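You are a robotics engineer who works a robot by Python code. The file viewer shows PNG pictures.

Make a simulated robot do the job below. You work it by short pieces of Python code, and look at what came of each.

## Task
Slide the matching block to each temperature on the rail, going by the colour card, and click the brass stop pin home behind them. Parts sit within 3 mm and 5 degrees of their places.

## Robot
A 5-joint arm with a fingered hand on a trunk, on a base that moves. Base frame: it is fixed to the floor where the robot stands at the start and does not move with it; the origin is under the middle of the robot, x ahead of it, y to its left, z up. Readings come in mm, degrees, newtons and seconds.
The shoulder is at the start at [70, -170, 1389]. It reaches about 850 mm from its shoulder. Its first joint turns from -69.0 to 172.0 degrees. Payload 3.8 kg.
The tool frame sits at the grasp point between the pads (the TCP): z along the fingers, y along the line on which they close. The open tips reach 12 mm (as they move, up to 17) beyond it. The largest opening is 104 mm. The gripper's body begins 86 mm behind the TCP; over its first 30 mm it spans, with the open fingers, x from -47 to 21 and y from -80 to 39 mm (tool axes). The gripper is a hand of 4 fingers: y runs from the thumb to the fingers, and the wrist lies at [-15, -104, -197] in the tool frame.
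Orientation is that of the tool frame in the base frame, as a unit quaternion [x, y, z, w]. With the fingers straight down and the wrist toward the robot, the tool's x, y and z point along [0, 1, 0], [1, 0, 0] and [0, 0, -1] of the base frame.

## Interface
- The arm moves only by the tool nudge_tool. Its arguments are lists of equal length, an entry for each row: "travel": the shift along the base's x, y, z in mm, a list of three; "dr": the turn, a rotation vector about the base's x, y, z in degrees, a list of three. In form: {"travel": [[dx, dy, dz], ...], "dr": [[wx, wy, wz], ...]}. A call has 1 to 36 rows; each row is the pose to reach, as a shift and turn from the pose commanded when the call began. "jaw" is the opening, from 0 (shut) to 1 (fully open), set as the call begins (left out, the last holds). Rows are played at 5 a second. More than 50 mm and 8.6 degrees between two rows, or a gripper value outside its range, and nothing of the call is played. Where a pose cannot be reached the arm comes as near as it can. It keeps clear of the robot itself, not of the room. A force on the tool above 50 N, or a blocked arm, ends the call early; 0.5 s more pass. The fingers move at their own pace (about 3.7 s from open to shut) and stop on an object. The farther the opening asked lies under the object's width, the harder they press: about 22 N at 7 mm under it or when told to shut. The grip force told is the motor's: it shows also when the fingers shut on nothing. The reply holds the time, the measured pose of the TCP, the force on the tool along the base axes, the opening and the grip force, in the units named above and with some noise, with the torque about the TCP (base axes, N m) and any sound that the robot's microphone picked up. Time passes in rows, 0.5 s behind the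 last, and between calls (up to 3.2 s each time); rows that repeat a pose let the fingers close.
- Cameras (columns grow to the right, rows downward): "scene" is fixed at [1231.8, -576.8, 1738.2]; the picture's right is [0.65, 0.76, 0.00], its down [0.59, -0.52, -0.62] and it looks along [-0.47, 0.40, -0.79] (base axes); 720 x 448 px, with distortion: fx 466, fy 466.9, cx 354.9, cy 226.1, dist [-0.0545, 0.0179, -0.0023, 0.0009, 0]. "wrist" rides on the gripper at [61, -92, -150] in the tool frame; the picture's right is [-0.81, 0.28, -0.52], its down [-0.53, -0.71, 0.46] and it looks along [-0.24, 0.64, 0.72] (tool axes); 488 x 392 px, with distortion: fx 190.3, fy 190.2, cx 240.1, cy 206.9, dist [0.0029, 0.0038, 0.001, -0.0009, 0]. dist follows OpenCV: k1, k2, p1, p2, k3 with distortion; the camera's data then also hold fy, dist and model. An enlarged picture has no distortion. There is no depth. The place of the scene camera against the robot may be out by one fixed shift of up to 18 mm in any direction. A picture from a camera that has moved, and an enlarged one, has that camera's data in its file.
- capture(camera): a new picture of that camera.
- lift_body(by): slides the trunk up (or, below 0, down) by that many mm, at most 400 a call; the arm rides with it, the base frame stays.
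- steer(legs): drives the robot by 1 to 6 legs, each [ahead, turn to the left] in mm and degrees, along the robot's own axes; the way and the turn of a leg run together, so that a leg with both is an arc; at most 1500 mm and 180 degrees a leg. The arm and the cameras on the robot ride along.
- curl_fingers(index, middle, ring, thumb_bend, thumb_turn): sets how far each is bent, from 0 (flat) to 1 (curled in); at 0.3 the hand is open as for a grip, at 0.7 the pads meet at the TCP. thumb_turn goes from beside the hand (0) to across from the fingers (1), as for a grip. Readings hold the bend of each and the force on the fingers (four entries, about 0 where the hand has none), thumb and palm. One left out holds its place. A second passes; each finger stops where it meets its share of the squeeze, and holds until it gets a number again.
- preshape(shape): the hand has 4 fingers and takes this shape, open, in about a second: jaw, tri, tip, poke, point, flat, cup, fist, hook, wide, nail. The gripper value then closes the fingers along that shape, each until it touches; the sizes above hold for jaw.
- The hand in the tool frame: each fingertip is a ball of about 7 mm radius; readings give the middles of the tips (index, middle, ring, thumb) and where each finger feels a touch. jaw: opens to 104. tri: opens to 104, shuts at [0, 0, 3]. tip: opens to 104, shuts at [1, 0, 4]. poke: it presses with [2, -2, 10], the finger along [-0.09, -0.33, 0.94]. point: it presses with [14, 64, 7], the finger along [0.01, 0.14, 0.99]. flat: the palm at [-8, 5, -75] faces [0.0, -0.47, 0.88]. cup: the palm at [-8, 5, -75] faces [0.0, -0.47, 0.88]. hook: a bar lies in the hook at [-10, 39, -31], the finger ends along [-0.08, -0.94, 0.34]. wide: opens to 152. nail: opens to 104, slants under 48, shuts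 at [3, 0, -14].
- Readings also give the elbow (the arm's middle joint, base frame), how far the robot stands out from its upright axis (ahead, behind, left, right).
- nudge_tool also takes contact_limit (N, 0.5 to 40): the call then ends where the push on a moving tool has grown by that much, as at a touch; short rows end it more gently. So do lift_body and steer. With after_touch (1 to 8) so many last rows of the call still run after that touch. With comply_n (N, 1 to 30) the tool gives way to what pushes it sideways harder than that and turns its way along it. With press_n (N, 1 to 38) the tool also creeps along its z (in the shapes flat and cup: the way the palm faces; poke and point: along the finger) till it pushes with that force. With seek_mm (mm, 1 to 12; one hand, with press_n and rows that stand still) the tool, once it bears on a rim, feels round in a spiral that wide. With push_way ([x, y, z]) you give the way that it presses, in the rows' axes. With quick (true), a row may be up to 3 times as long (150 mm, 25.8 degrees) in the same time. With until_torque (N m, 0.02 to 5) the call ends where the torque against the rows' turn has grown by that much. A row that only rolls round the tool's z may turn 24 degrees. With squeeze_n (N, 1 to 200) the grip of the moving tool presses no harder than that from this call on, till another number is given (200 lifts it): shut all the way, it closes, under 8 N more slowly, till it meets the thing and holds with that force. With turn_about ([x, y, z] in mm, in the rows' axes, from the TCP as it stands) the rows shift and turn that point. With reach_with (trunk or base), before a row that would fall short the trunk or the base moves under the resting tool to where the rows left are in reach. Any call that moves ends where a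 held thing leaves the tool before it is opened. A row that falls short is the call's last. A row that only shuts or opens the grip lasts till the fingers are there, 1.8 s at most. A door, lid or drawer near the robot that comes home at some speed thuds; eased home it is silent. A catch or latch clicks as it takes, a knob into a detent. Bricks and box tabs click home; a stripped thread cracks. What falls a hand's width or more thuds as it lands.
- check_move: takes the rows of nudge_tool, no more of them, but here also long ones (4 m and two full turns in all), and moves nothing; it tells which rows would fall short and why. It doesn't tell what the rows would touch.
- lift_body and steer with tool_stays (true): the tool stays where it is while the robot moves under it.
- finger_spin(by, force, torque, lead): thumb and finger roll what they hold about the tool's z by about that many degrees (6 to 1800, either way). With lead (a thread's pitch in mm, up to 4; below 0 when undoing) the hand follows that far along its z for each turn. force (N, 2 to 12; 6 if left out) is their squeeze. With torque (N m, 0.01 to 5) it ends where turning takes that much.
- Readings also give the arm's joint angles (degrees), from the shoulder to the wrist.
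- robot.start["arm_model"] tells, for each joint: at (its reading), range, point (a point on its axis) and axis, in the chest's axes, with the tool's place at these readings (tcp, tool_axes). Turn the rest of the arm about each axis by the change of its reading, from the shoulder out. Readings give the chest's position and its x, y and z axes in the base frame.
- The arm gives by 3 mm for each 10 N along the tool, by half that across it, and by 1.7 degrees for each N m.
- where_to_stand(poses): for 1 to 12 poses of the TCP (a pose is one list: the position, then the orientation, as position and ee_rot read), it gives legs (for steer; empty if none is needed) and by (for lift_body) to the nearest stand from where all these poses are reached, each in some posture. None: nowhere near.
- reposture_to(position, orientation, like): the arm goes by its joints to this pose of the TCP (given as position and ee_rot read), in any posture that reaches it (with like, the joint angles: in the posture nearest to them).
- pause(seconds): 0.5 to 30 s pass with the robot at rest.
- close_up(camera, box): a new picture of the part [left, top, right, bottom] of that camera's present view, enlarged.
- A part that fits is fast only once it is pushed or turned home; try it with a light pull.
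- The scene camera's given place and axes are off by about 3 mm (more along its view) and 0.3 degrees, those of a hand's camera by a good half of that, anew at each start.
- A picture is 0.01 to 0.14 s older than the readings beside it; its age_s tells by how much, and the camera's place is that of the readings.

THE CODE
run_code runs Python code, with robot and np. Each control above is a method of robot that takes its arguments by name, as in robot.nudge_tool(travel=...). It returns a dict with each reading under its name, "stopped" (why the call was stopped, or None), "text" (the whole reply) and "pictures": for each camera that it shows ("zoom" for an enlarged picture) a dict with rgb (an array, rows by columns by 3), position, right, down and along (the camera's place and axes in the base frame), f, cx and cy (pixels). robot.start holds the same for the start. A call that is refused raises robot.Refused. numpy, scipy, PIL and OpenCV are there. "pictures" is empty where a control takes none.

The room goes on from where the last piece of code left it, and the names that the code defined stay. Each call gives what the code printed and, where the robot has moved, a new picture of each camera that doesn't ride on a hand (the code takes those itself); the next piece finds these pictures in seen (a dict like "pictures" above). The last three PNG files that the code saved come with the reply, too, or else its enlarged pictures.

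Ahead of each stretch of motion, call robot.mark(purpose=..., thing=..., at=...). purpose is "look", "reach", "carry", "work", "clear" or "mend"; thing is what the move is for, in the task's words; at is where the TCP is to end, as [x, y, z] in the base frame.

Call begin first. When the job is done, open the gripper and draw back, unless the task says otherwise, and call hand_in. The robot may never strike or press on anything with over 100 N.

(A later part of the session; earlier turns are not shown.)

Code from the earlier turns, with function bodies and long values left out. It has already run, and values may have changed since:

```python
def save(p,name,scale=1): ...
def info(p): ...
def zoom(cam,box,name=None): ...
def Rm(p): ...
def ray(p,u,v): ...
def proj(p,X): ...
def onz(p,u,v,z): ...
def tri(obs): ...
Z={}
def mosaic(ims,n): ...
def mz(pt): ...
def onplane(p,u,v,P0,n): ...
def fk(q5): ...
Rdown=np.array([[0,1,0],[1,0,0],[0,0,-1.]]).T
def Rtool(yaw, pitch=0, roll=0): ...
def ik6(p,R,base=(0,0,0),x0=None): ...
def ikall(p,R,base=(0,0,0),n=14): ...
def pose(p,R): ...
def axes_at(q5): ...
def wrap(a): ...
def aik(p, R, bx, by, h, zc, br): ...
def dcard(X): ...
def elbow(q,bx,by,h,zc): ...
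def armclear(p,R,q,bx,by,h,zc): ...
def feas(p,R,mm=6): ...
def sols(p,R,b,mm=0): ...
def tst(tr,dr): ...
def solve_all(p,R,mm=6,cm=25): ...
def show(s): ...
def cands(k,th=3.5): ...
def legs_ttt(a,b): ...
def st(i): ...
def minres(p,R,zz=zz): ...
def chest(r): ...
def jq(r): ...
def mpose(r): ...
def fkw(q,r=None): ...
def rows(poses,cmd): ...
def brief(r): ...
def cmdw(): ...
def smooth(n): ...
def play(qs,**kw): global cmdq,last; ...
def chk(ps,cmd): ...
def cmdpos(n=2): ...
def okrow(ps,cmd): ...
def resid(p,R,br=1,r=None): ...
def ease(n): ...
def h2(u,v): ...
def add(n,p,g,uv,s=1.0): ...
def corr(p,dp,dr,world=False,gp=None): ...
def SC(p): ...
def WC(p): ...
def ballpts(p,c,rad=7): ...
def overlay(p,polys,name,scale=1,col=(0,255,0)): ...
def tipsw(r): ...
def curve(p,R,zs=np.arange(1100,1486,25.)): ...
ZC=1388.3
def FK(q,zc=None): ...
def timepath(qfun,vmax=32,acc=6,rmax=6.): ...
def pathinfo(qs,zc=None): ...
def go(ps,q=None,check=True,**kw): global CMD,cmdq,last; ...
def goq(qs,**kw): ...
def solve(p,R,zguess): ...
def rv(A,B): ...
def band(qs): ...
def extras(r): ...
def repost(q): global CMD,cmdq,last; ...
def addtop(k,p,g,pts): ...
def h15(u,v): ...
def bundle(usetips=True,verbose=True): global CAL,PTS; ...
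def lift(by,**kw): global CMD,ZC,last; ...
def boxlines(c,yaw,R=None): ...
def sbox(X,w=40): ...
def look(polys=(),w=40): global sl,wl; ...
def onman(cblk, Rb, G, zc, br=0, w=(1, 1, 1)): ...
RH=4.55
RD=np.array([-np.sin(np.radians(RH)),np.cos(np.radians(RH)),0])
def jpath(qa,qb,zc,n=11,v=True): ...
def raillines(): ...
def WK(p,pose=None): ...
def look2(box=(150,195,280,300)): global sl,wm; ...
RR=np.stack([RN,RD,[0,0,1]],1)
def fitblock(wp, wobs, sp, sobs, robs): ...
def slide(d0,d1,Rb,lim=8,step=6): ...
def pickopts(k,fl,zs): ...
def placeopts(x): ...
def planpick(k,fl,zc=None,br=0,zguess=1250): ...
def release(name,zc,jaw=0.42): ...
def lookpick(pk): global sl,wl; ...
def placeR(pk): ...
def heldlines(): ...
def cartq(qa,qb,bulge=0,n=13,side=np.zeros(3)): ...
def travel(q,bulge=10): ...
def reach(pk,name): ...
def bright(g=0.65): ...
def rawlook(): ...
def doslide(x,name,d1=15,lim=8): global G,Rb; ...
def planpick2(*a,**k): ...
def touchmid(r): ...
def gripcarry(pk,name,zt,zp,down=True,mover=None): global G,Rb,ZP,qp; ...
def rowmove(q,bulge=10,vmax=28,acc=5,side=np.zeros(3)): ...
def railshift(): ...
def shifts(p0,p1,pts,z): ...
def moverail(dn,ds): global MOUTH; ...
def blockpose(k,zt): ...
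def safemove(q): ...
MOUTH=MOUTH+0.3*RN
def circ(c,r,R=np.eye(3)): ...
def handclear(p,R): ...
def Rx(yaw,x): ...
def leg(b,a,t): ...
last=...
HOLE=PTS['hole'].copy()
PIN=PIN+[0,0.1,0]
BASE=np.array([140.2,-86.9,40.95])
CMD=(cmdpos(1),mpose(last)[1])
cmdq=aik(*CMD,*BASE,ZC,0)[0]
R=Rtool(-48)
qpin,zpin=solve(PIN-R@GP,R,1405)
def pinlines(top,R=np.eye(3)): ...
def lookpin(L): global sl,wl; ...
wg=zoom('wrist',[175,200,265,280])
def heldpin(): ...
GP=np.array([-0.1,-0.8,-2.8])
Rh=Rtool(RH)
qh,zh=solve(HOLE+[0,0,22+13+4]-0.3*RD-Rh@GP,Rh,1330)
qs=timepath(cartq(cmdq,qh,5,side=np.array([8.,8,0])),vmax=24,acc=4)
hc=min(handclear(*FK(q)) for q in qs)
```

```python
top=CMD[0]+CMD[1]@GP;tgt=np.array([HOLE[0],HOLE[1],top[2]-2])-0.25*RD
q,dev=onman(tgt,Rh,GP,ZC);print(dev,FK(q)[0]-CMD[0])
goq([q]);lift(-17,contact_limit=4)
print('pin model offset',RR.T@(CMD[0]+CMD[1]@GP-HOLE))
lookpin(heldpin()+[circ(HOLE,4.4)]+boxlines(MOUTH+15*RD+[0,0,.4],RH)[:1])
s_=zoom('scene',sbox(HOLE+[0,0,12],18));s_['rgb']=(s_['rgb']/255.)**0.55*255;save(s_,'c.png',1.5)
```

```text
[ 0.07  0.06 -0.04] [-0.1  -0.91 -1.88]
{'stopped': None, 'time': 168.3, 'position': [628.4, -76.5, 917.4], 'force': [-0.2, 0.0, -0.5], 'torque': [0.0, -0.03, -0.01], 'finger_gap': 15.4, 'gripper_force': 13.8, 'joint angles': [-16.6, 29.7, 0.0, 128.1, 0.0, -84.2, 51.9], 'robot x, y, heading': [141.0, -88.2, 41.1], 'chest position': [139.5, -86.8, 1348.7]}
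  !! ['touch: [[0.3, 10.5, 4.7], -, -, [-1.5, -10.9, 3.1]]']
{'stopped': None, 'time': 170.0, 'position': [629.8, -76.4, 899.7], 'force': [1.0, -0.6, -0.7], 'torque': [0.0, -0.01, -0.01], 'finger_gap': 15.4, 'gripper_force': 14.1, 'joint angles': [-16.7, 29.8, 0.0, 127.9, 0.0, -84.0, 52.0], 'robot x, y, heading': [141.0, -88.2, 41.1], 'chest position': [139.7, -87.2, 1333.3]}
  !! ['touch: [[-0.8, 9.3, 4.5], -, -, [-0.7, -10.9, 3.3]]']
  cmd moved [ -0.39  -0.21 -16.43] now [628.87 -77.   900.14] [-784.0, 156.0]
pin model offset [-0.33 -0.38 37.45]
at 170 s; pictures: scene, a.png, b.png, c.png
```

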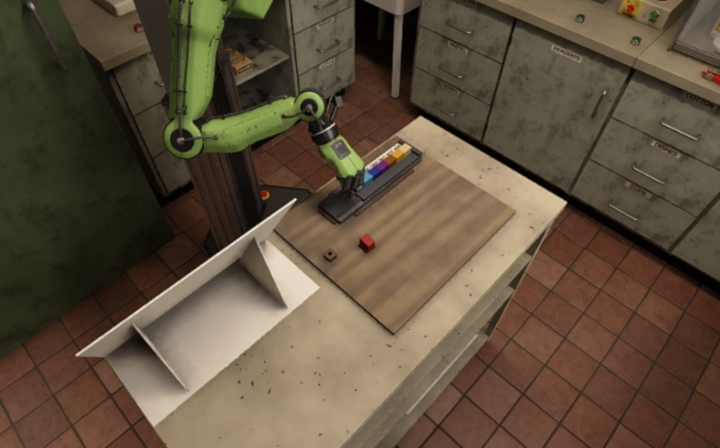

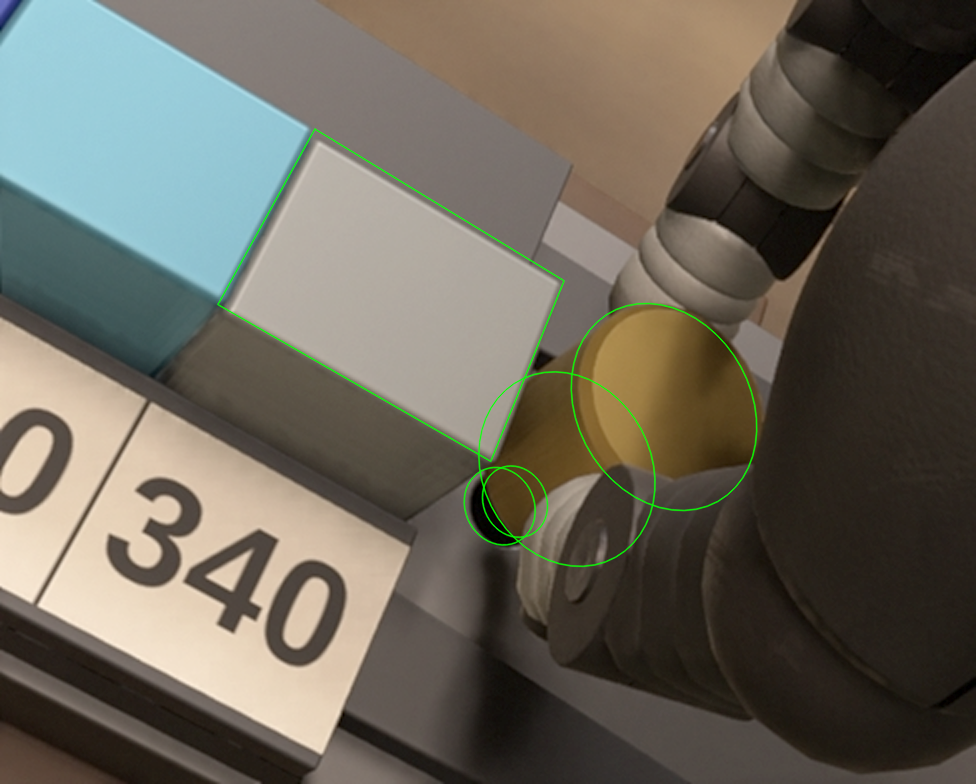

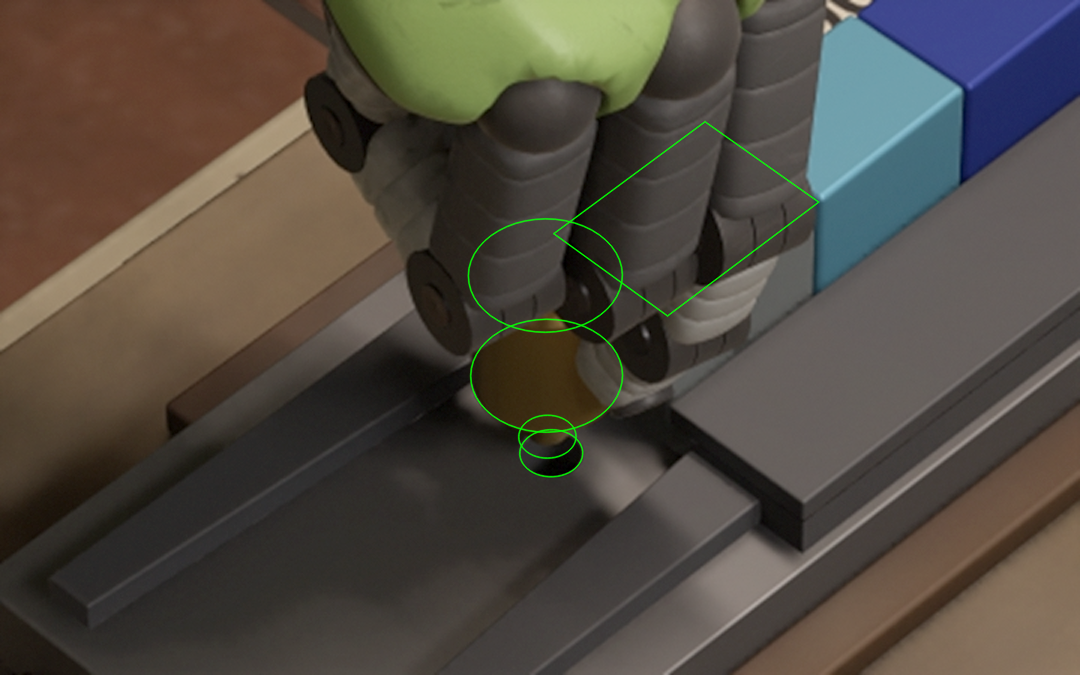

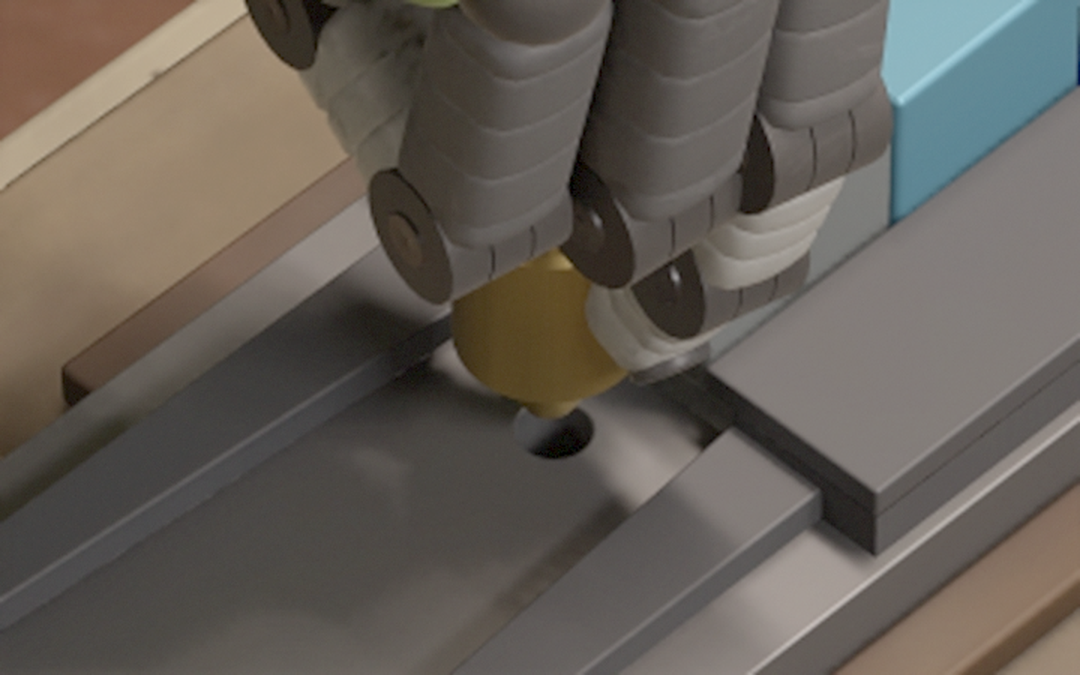

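```python
robot.mark(purpose='work',thing='brass stop pin',at=(HOLE+[0,0,19.2]).tolist())
lift(-19.5,contact_limit=15);print(last['text'])
def lookhome():
    lookpin(pinlines(HOLE+[0,0,22])[:2]+boxlines(MOUTH+15*RD+[0,0,.4],RH)[:1])
    s_=zoom('scene',sbox(HOLE+[0,0,12],18));s_['rgb']=(s_['rgb']/255.)**0.55*255;save(s_,'c.png',1.5)
lookhome()
```

```text
{'stopped': None, 'time': 171.8, 'position': [628.1, -75.5, 883.9], 'force': [-1.0, -0.3, 7.3], 'torque': [-0.02, 0.04, 0.0], 'finger_gap': 16.6, 'gripper_force': 14.3, 'joint angles': [-16.4, 29.7, 0.0, 128.4, 0.0, -84.5, 51.8], 'robot x, y, heading': [141.0, -88.2, 41.1], 'chest position': [138.2, -87.4, 1313.4]}
  !! ['touch: [[-0.4, 8.9, 3.9], -, -, [0.0, -9.9, 1.4]]']
  cmd moved [ -0.01  -0.03 -19.6 ] now [628.87 -77.03 880.54] [-765.0, 175.0]
time: 171.8
position: [628.1, -75.5, 883.9]
ee_rot: [0.678, 0.735, 0.002, 0.002]
force: [-1.0, -0.3, 7.3]
torque: [-0.02, 0.04, 0.0]
finger_gap: 16.6
gripper_force: 14.3
shape: tip
bend: [0.64, 1.0, 1.0, 0.63, 1.0]
finger forces: [14.2, 0.0, 0.1, 0.0, 14.9, 0.0]
fingertips: [[0.8, 13.6, 4.2], [-9.7, -2.5, -58.8], [-25.3, -3.7, -65.7], [-1.3, -15.5, 1.8]]
touch: [[-0.4, 8.9, 3.9], -, -, [0.0, -9.9, 1.4]]
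joint angles: [-16.4, 29.7, 0.0, 128.4, 0.0, -84.5, 51.8]
elbow: [374.6, -331.5, 1021.8]
trunk travel left (down, up): [-765.0, 175.0]
robot x, y, heading: [141.0, -88.2, 41.1]
stands out: [419.0, 272.0, 309.0, 409.0]
chest position: [138.2, -87.4, 1313.4]
chest axes: [[0.7555, 0.6551, 0.0008], [-0.6551, 0.7555, -0.0001], [-0.0007, -0.0004, 1.0]]
at 172 s; pictures: scene, a.png, b.png, c.png
```

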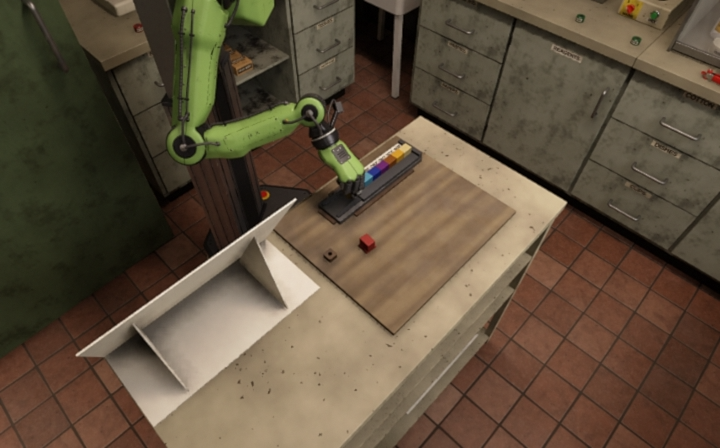

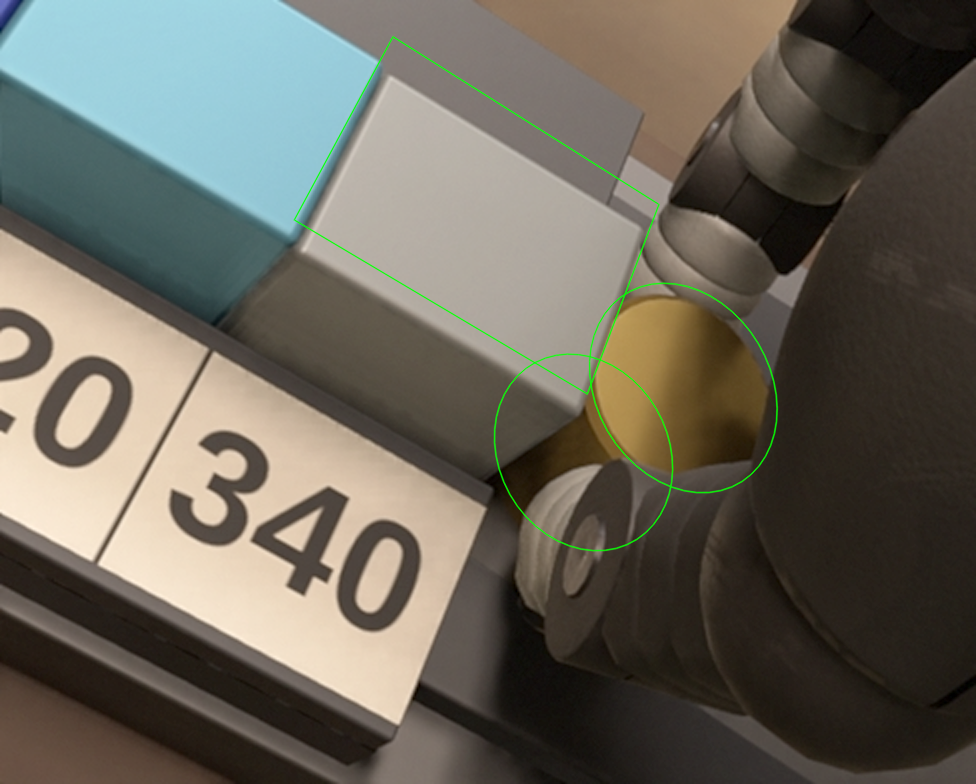

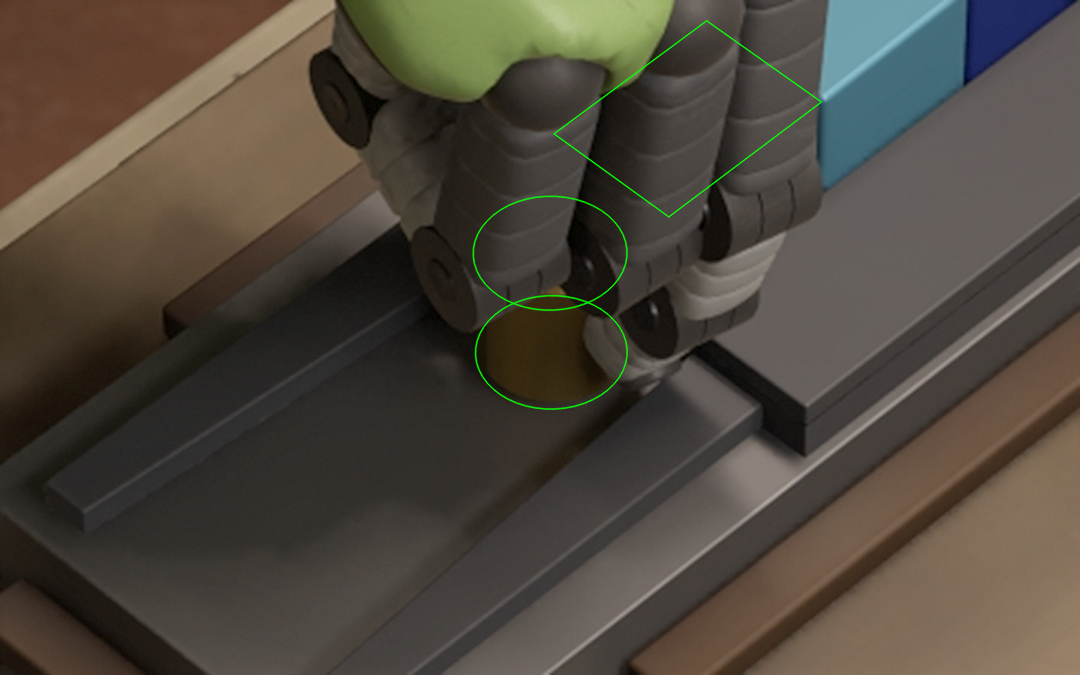

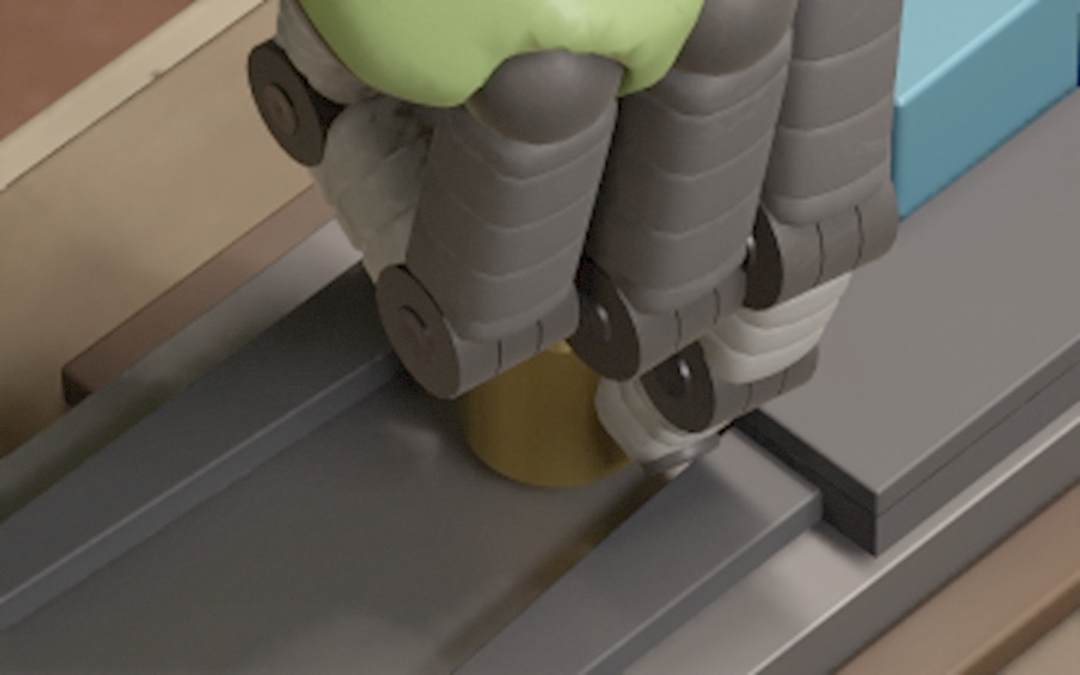

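```python
lift(-5,contact_limit=14);print(last['finger forces'],last['fingertips']);lookhome()
```

```text
{'stopped': None, 'time': 172.6, 'position': [627.7, -75.9, 882.2], 'force': [1.2, -3.5, 14.6], 'torque': [-0.04, -0.03, 0.05], 'finger_gap': 17.4, 'gripper_force': 14.0, 'joint angles': [-16.5, 29.9, 0.0, 128.9, 0.0, -84.7, 52.0], 'robot x, y, heading': [141.0, -88.2, 41.1], 'chest position': [138.0, -88.5, 1308.5]}
  !! ['touch: [[0.0, 11.1, 3.9], -, -, [-0.1, -10.4, 1.6]]', 'heard: snap']
  cmd moved [ 0.1   0.   -4.65] now [628.97 -77.03 875.89] [-760.0, 180.0]
[15.5, 0.0, 0.0, 0.0, 15.3, 0.1] [[0.6, 15.5, 3.7], [-9.7, -2.5, -58.8], [-25.3, -3.7, -65.7], [-1.2, -14.1, 2.6]]
at 173 s; pictures: scene, a.png, b.png, c.png
```

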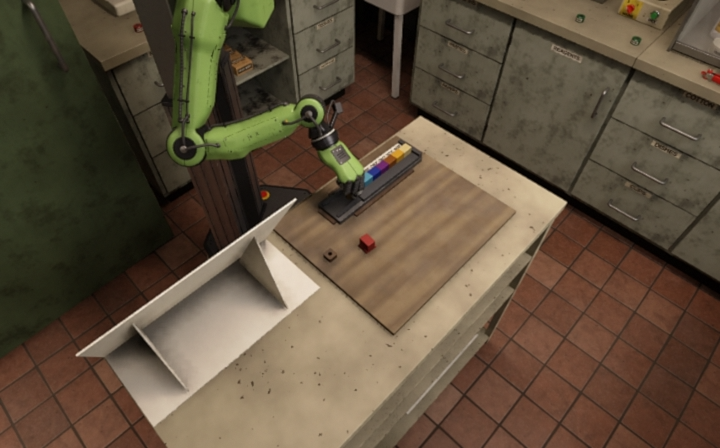

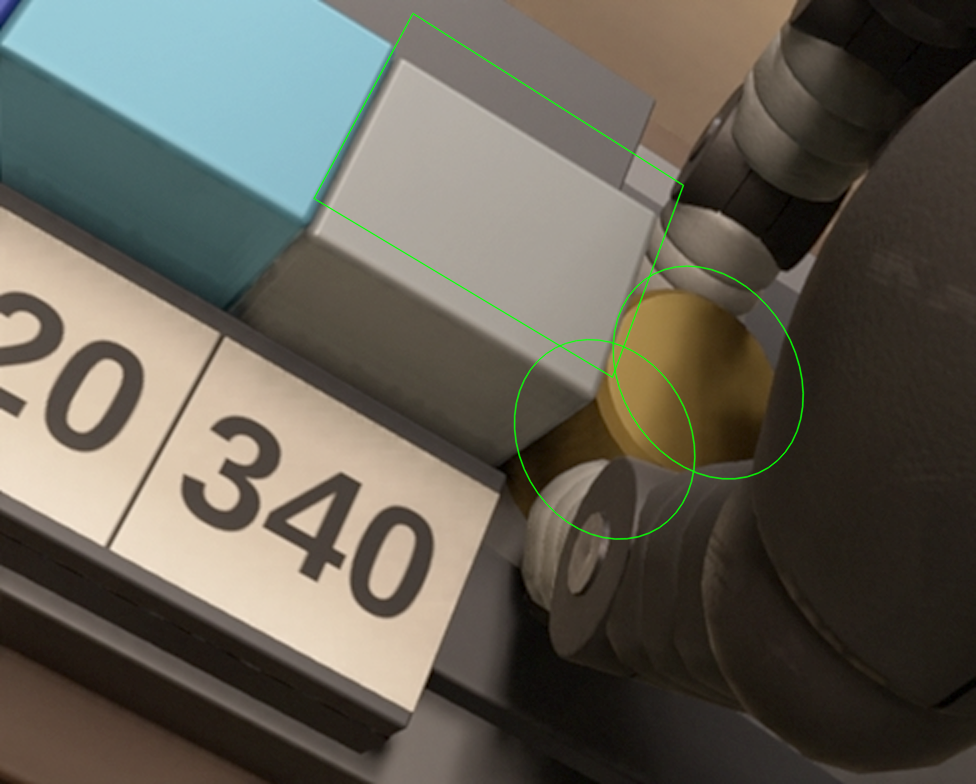

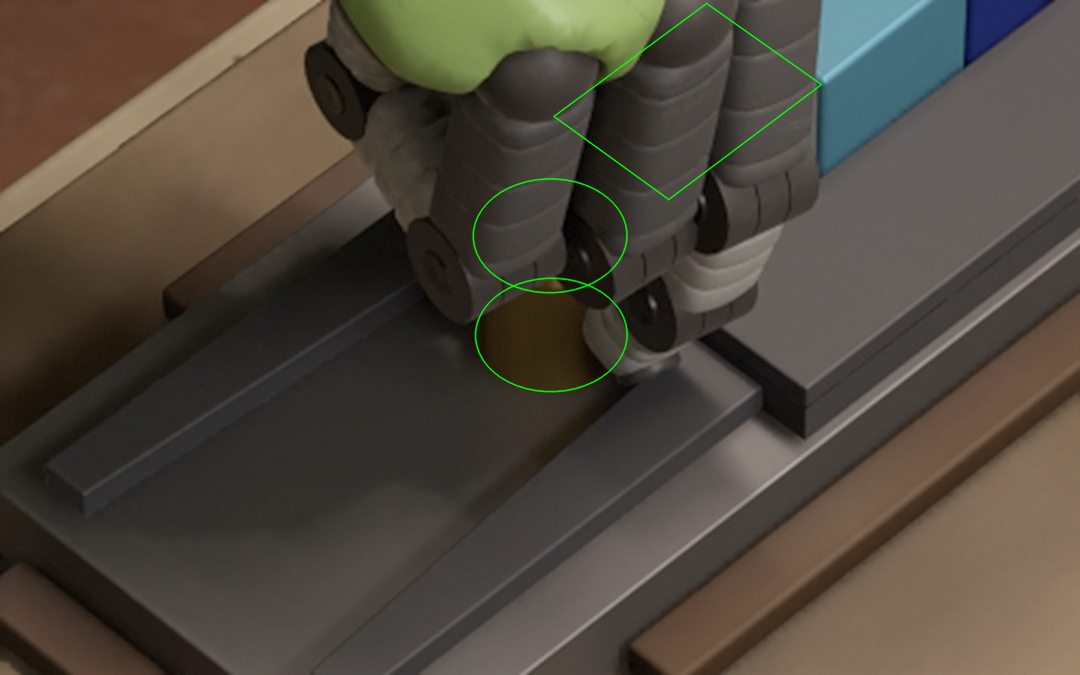

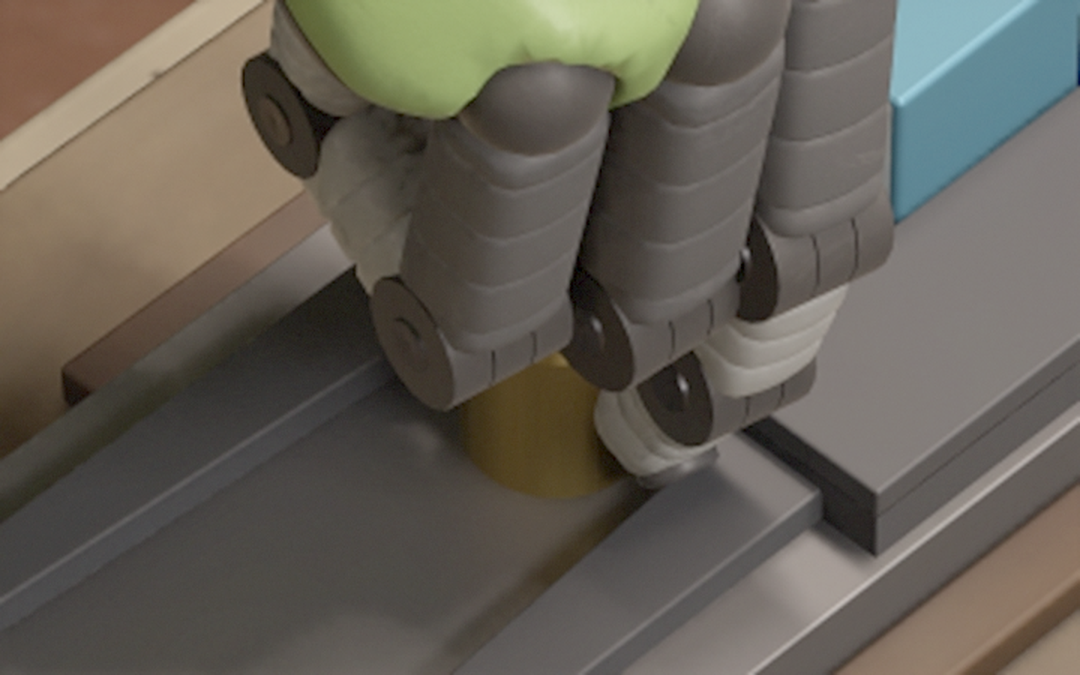

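```python
lift(9);print(last['finger forces'],last['fingertips']);lookhome()
```

```text
{'stopped': None, 'time': 173.3, 'position': [628.9, -77.3, 883.5], 'force': [-1.3, 0.7, -2.3], 'torque': [0.04, 0.01, 0.02], 'finger_gap': 16.9, 'gripper_force': 13.8, 'joint angles': [-16.8, 29.7, 0.0, 127.9, 0.0, -83.9, 52.0], 'robot x, y, heading': [141.0, -88.1, 41.2], 'chest position': [139.7, -86.9, 1317.5]}
  !! ['touch: [[0.0, 11.1, 4.0], -, -, [-0.6, -10.8, 2.4]]']
  cmd moved [-0.14 -0.18  8.68] now [628.83 -77.21 884.57] [-769.0, 171.0]
[12.8, 0.0, 0.1, 0.0, 13.3, 0.0] [[0.6, 15.5, 3.7], [-9.7, -2.5, -58.8], [-25.3, -3.7, -65.7], [-0.6, -14.9, 2.3]]
at 173 s; pictures: scene, a.png, b.png, c.png
```

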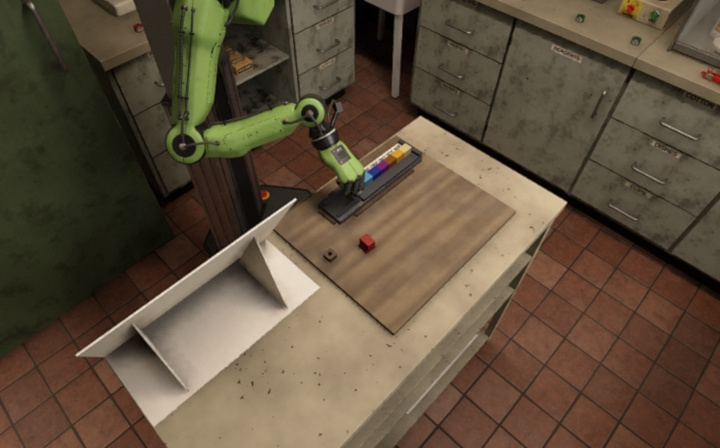

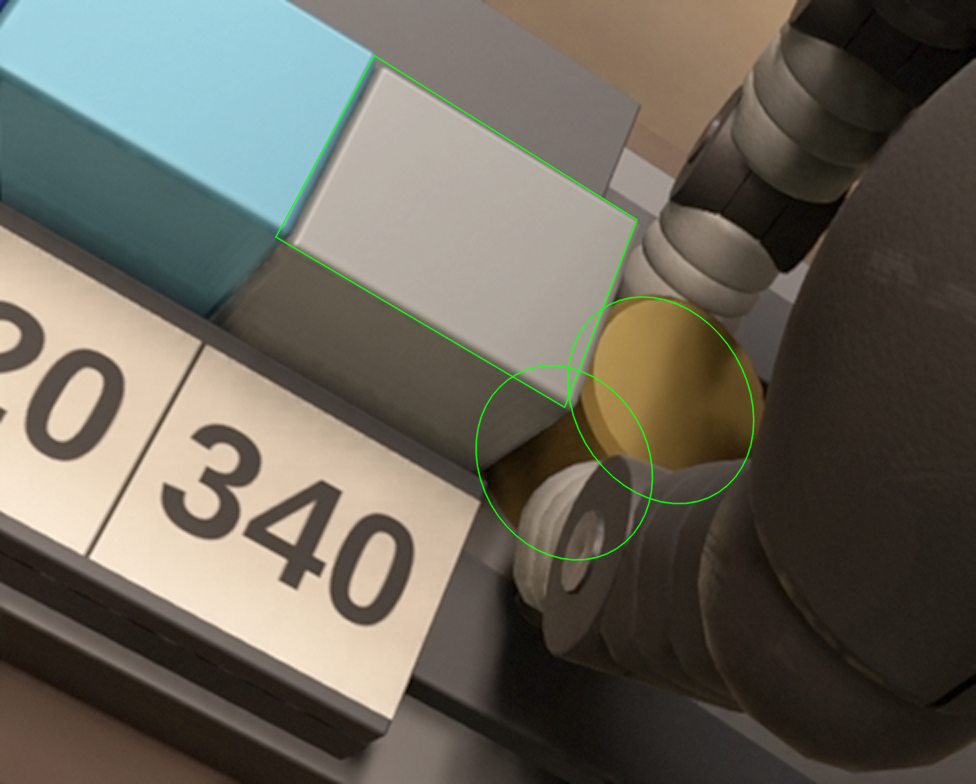

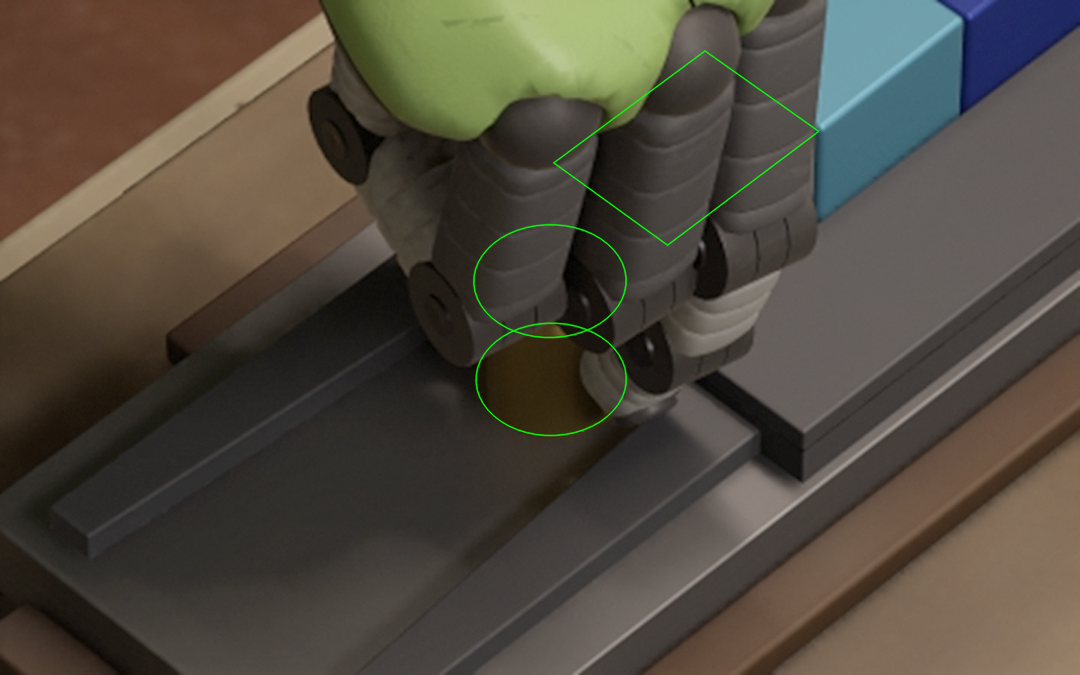

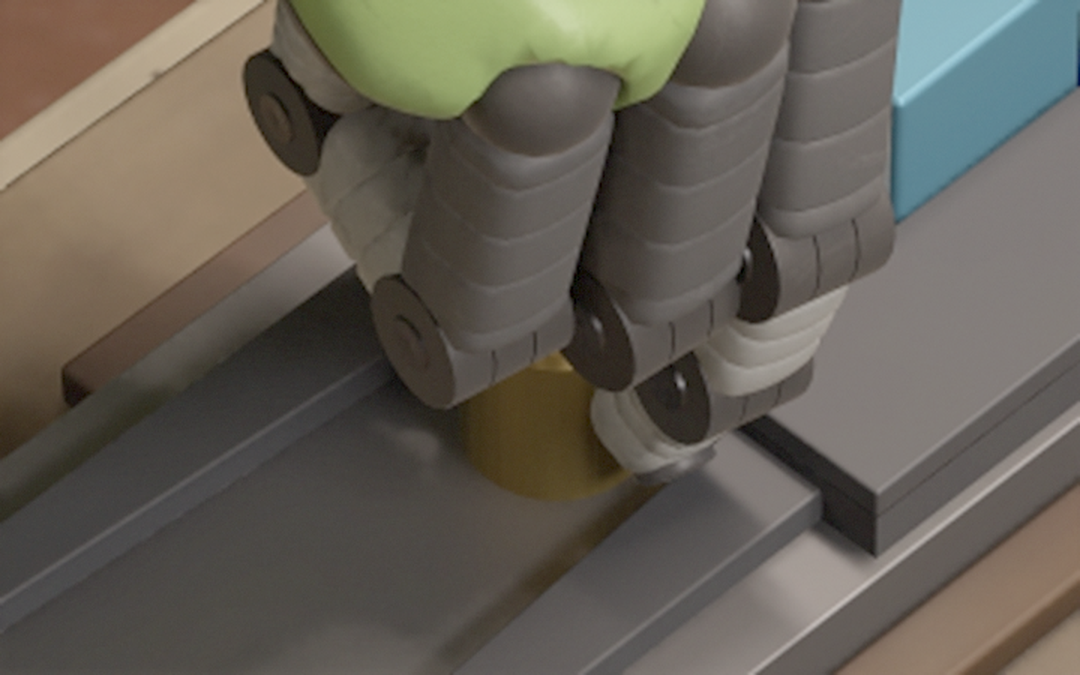

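```python
release('brass stop pin',ZC+160,jaw=0.5)
sr=zoom('scene',[310,135,435,225]);save(sr,'a.png',1.5)
overlay(SC(sr),[boxlines(MOUTH+(15+30*i)*RD+[0,0,.4],RH)[0] for i in range(7)]+pinlines(HOLE+[0,0,22])[:2],'b.png',1.5)
wf=zoom('wrist',[0,170,225,330]);save(wf,'c.png',2)
print(shifts(Z['red'],zoom('scene',[367-32,243-20,367+32,243+20]),[(352,120),(448,206),(274,174)],878))
```

```text
{'stopped': None, 'time': 174.8, 'position': [629.1, -77.5, 883.9], 'force': [0.2, -0.2, 0.2], 'torque': [-0.02, 0.0, 0.01], 'finger_gap': 52.2, 'gripper_force': 0.1, 'joint angles': [-16.7, 29.7, 0.0, 127.9, 0.0, -84.0, 52.0], 'robot x, y, heading': [141.0, -88.2, 41.1], 'chest position': [139.6, -87.2, 1317.5]}
  !! ['mean force: [-0.03, 0.33, -0.51]']
{'stopped': None, 'time': 176.9, 'position': [627.7, -76.7, 1044.2], 'force': [-1.1, -1.1, 1.3], 'torque': [0.02, -0.01, -0.01], 'finger_gap': 51.9, 'gripper_force': 0.1, 'joint angles': [-16.7, 29.6, 0.0, 127.7, 0.0, -83.7, 51.9], 'robot x, y, heading': [141.0, -88.2, 41.1], 'chest position': [138.0, -85.9, 1477.3]}
  cmd moved [ -0.08   0.26 160.08] now [ 628.74  -76.95 1044.66] [-929.0, 11.0]
[[ 2.6  -3.8  -0.29  1.08  0.98]
 [ 2.4  -4.   -0.34  1.08  0.96]
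 [ 2.6  -4.2  -0.36  1.13  0.95]]
at 177 s; pictures: scene, a.png, b.png, c.png
```

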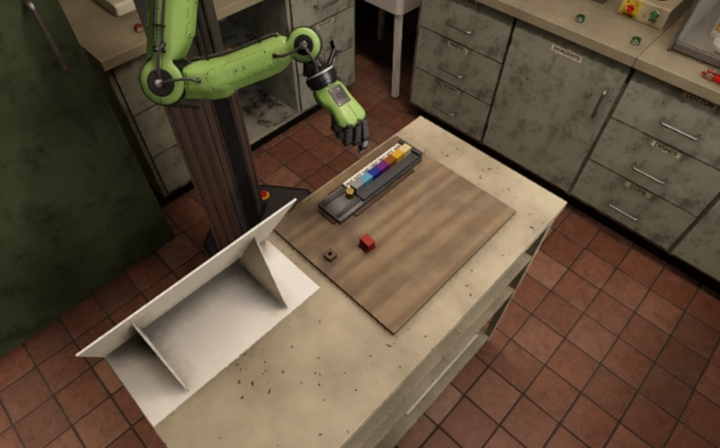

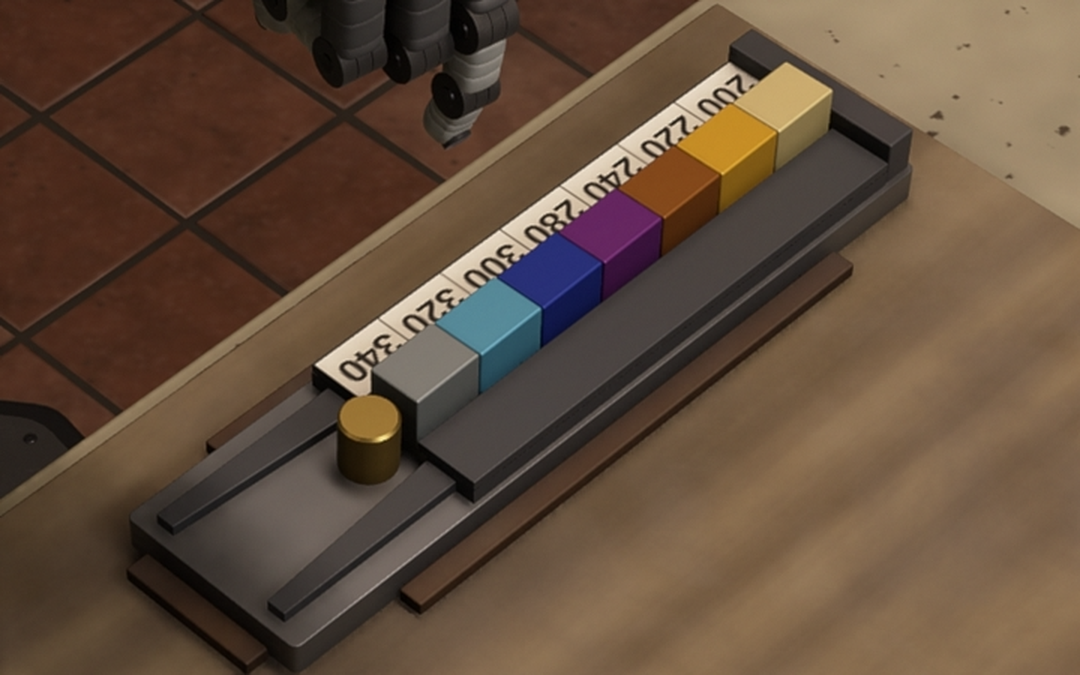

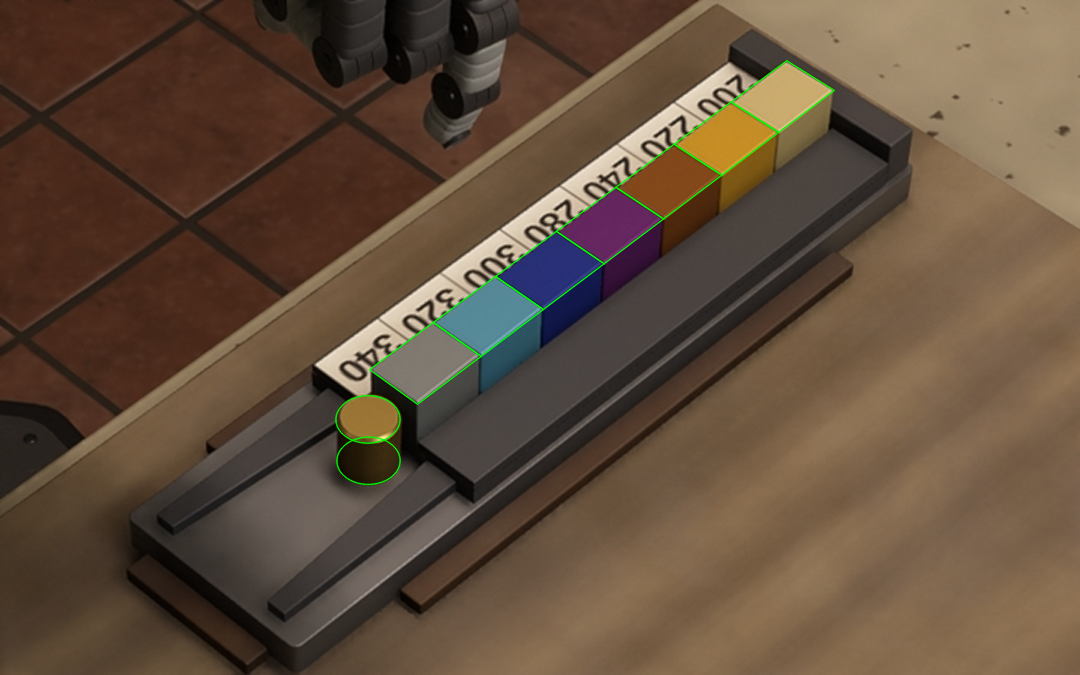

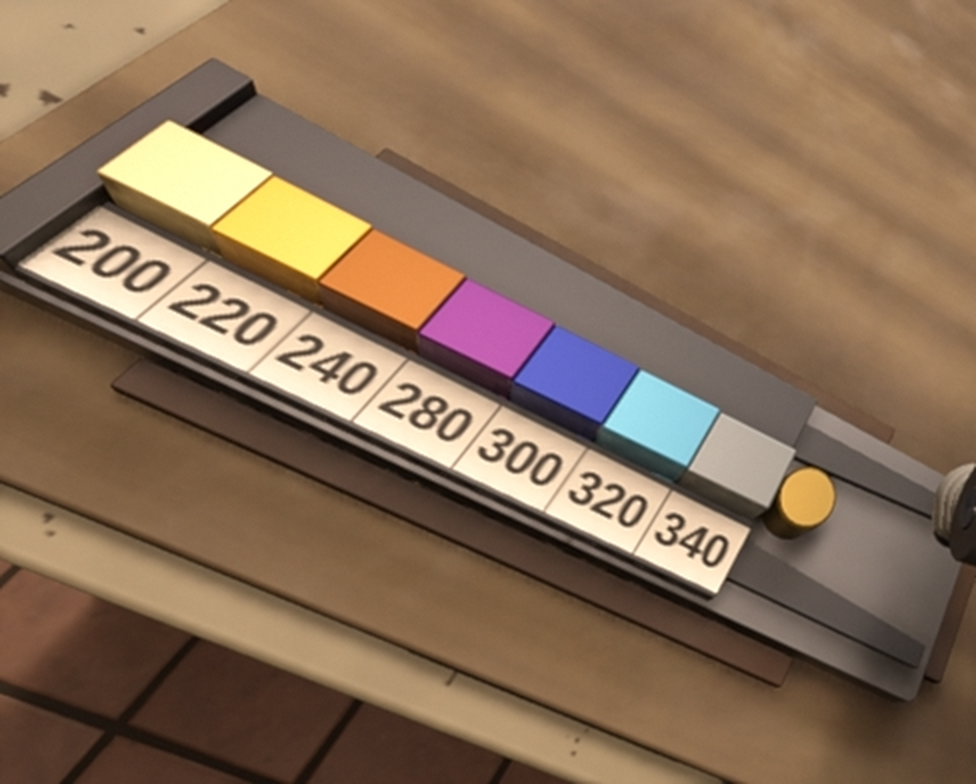

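Request:
hand_in()

```text
Handed in.
```

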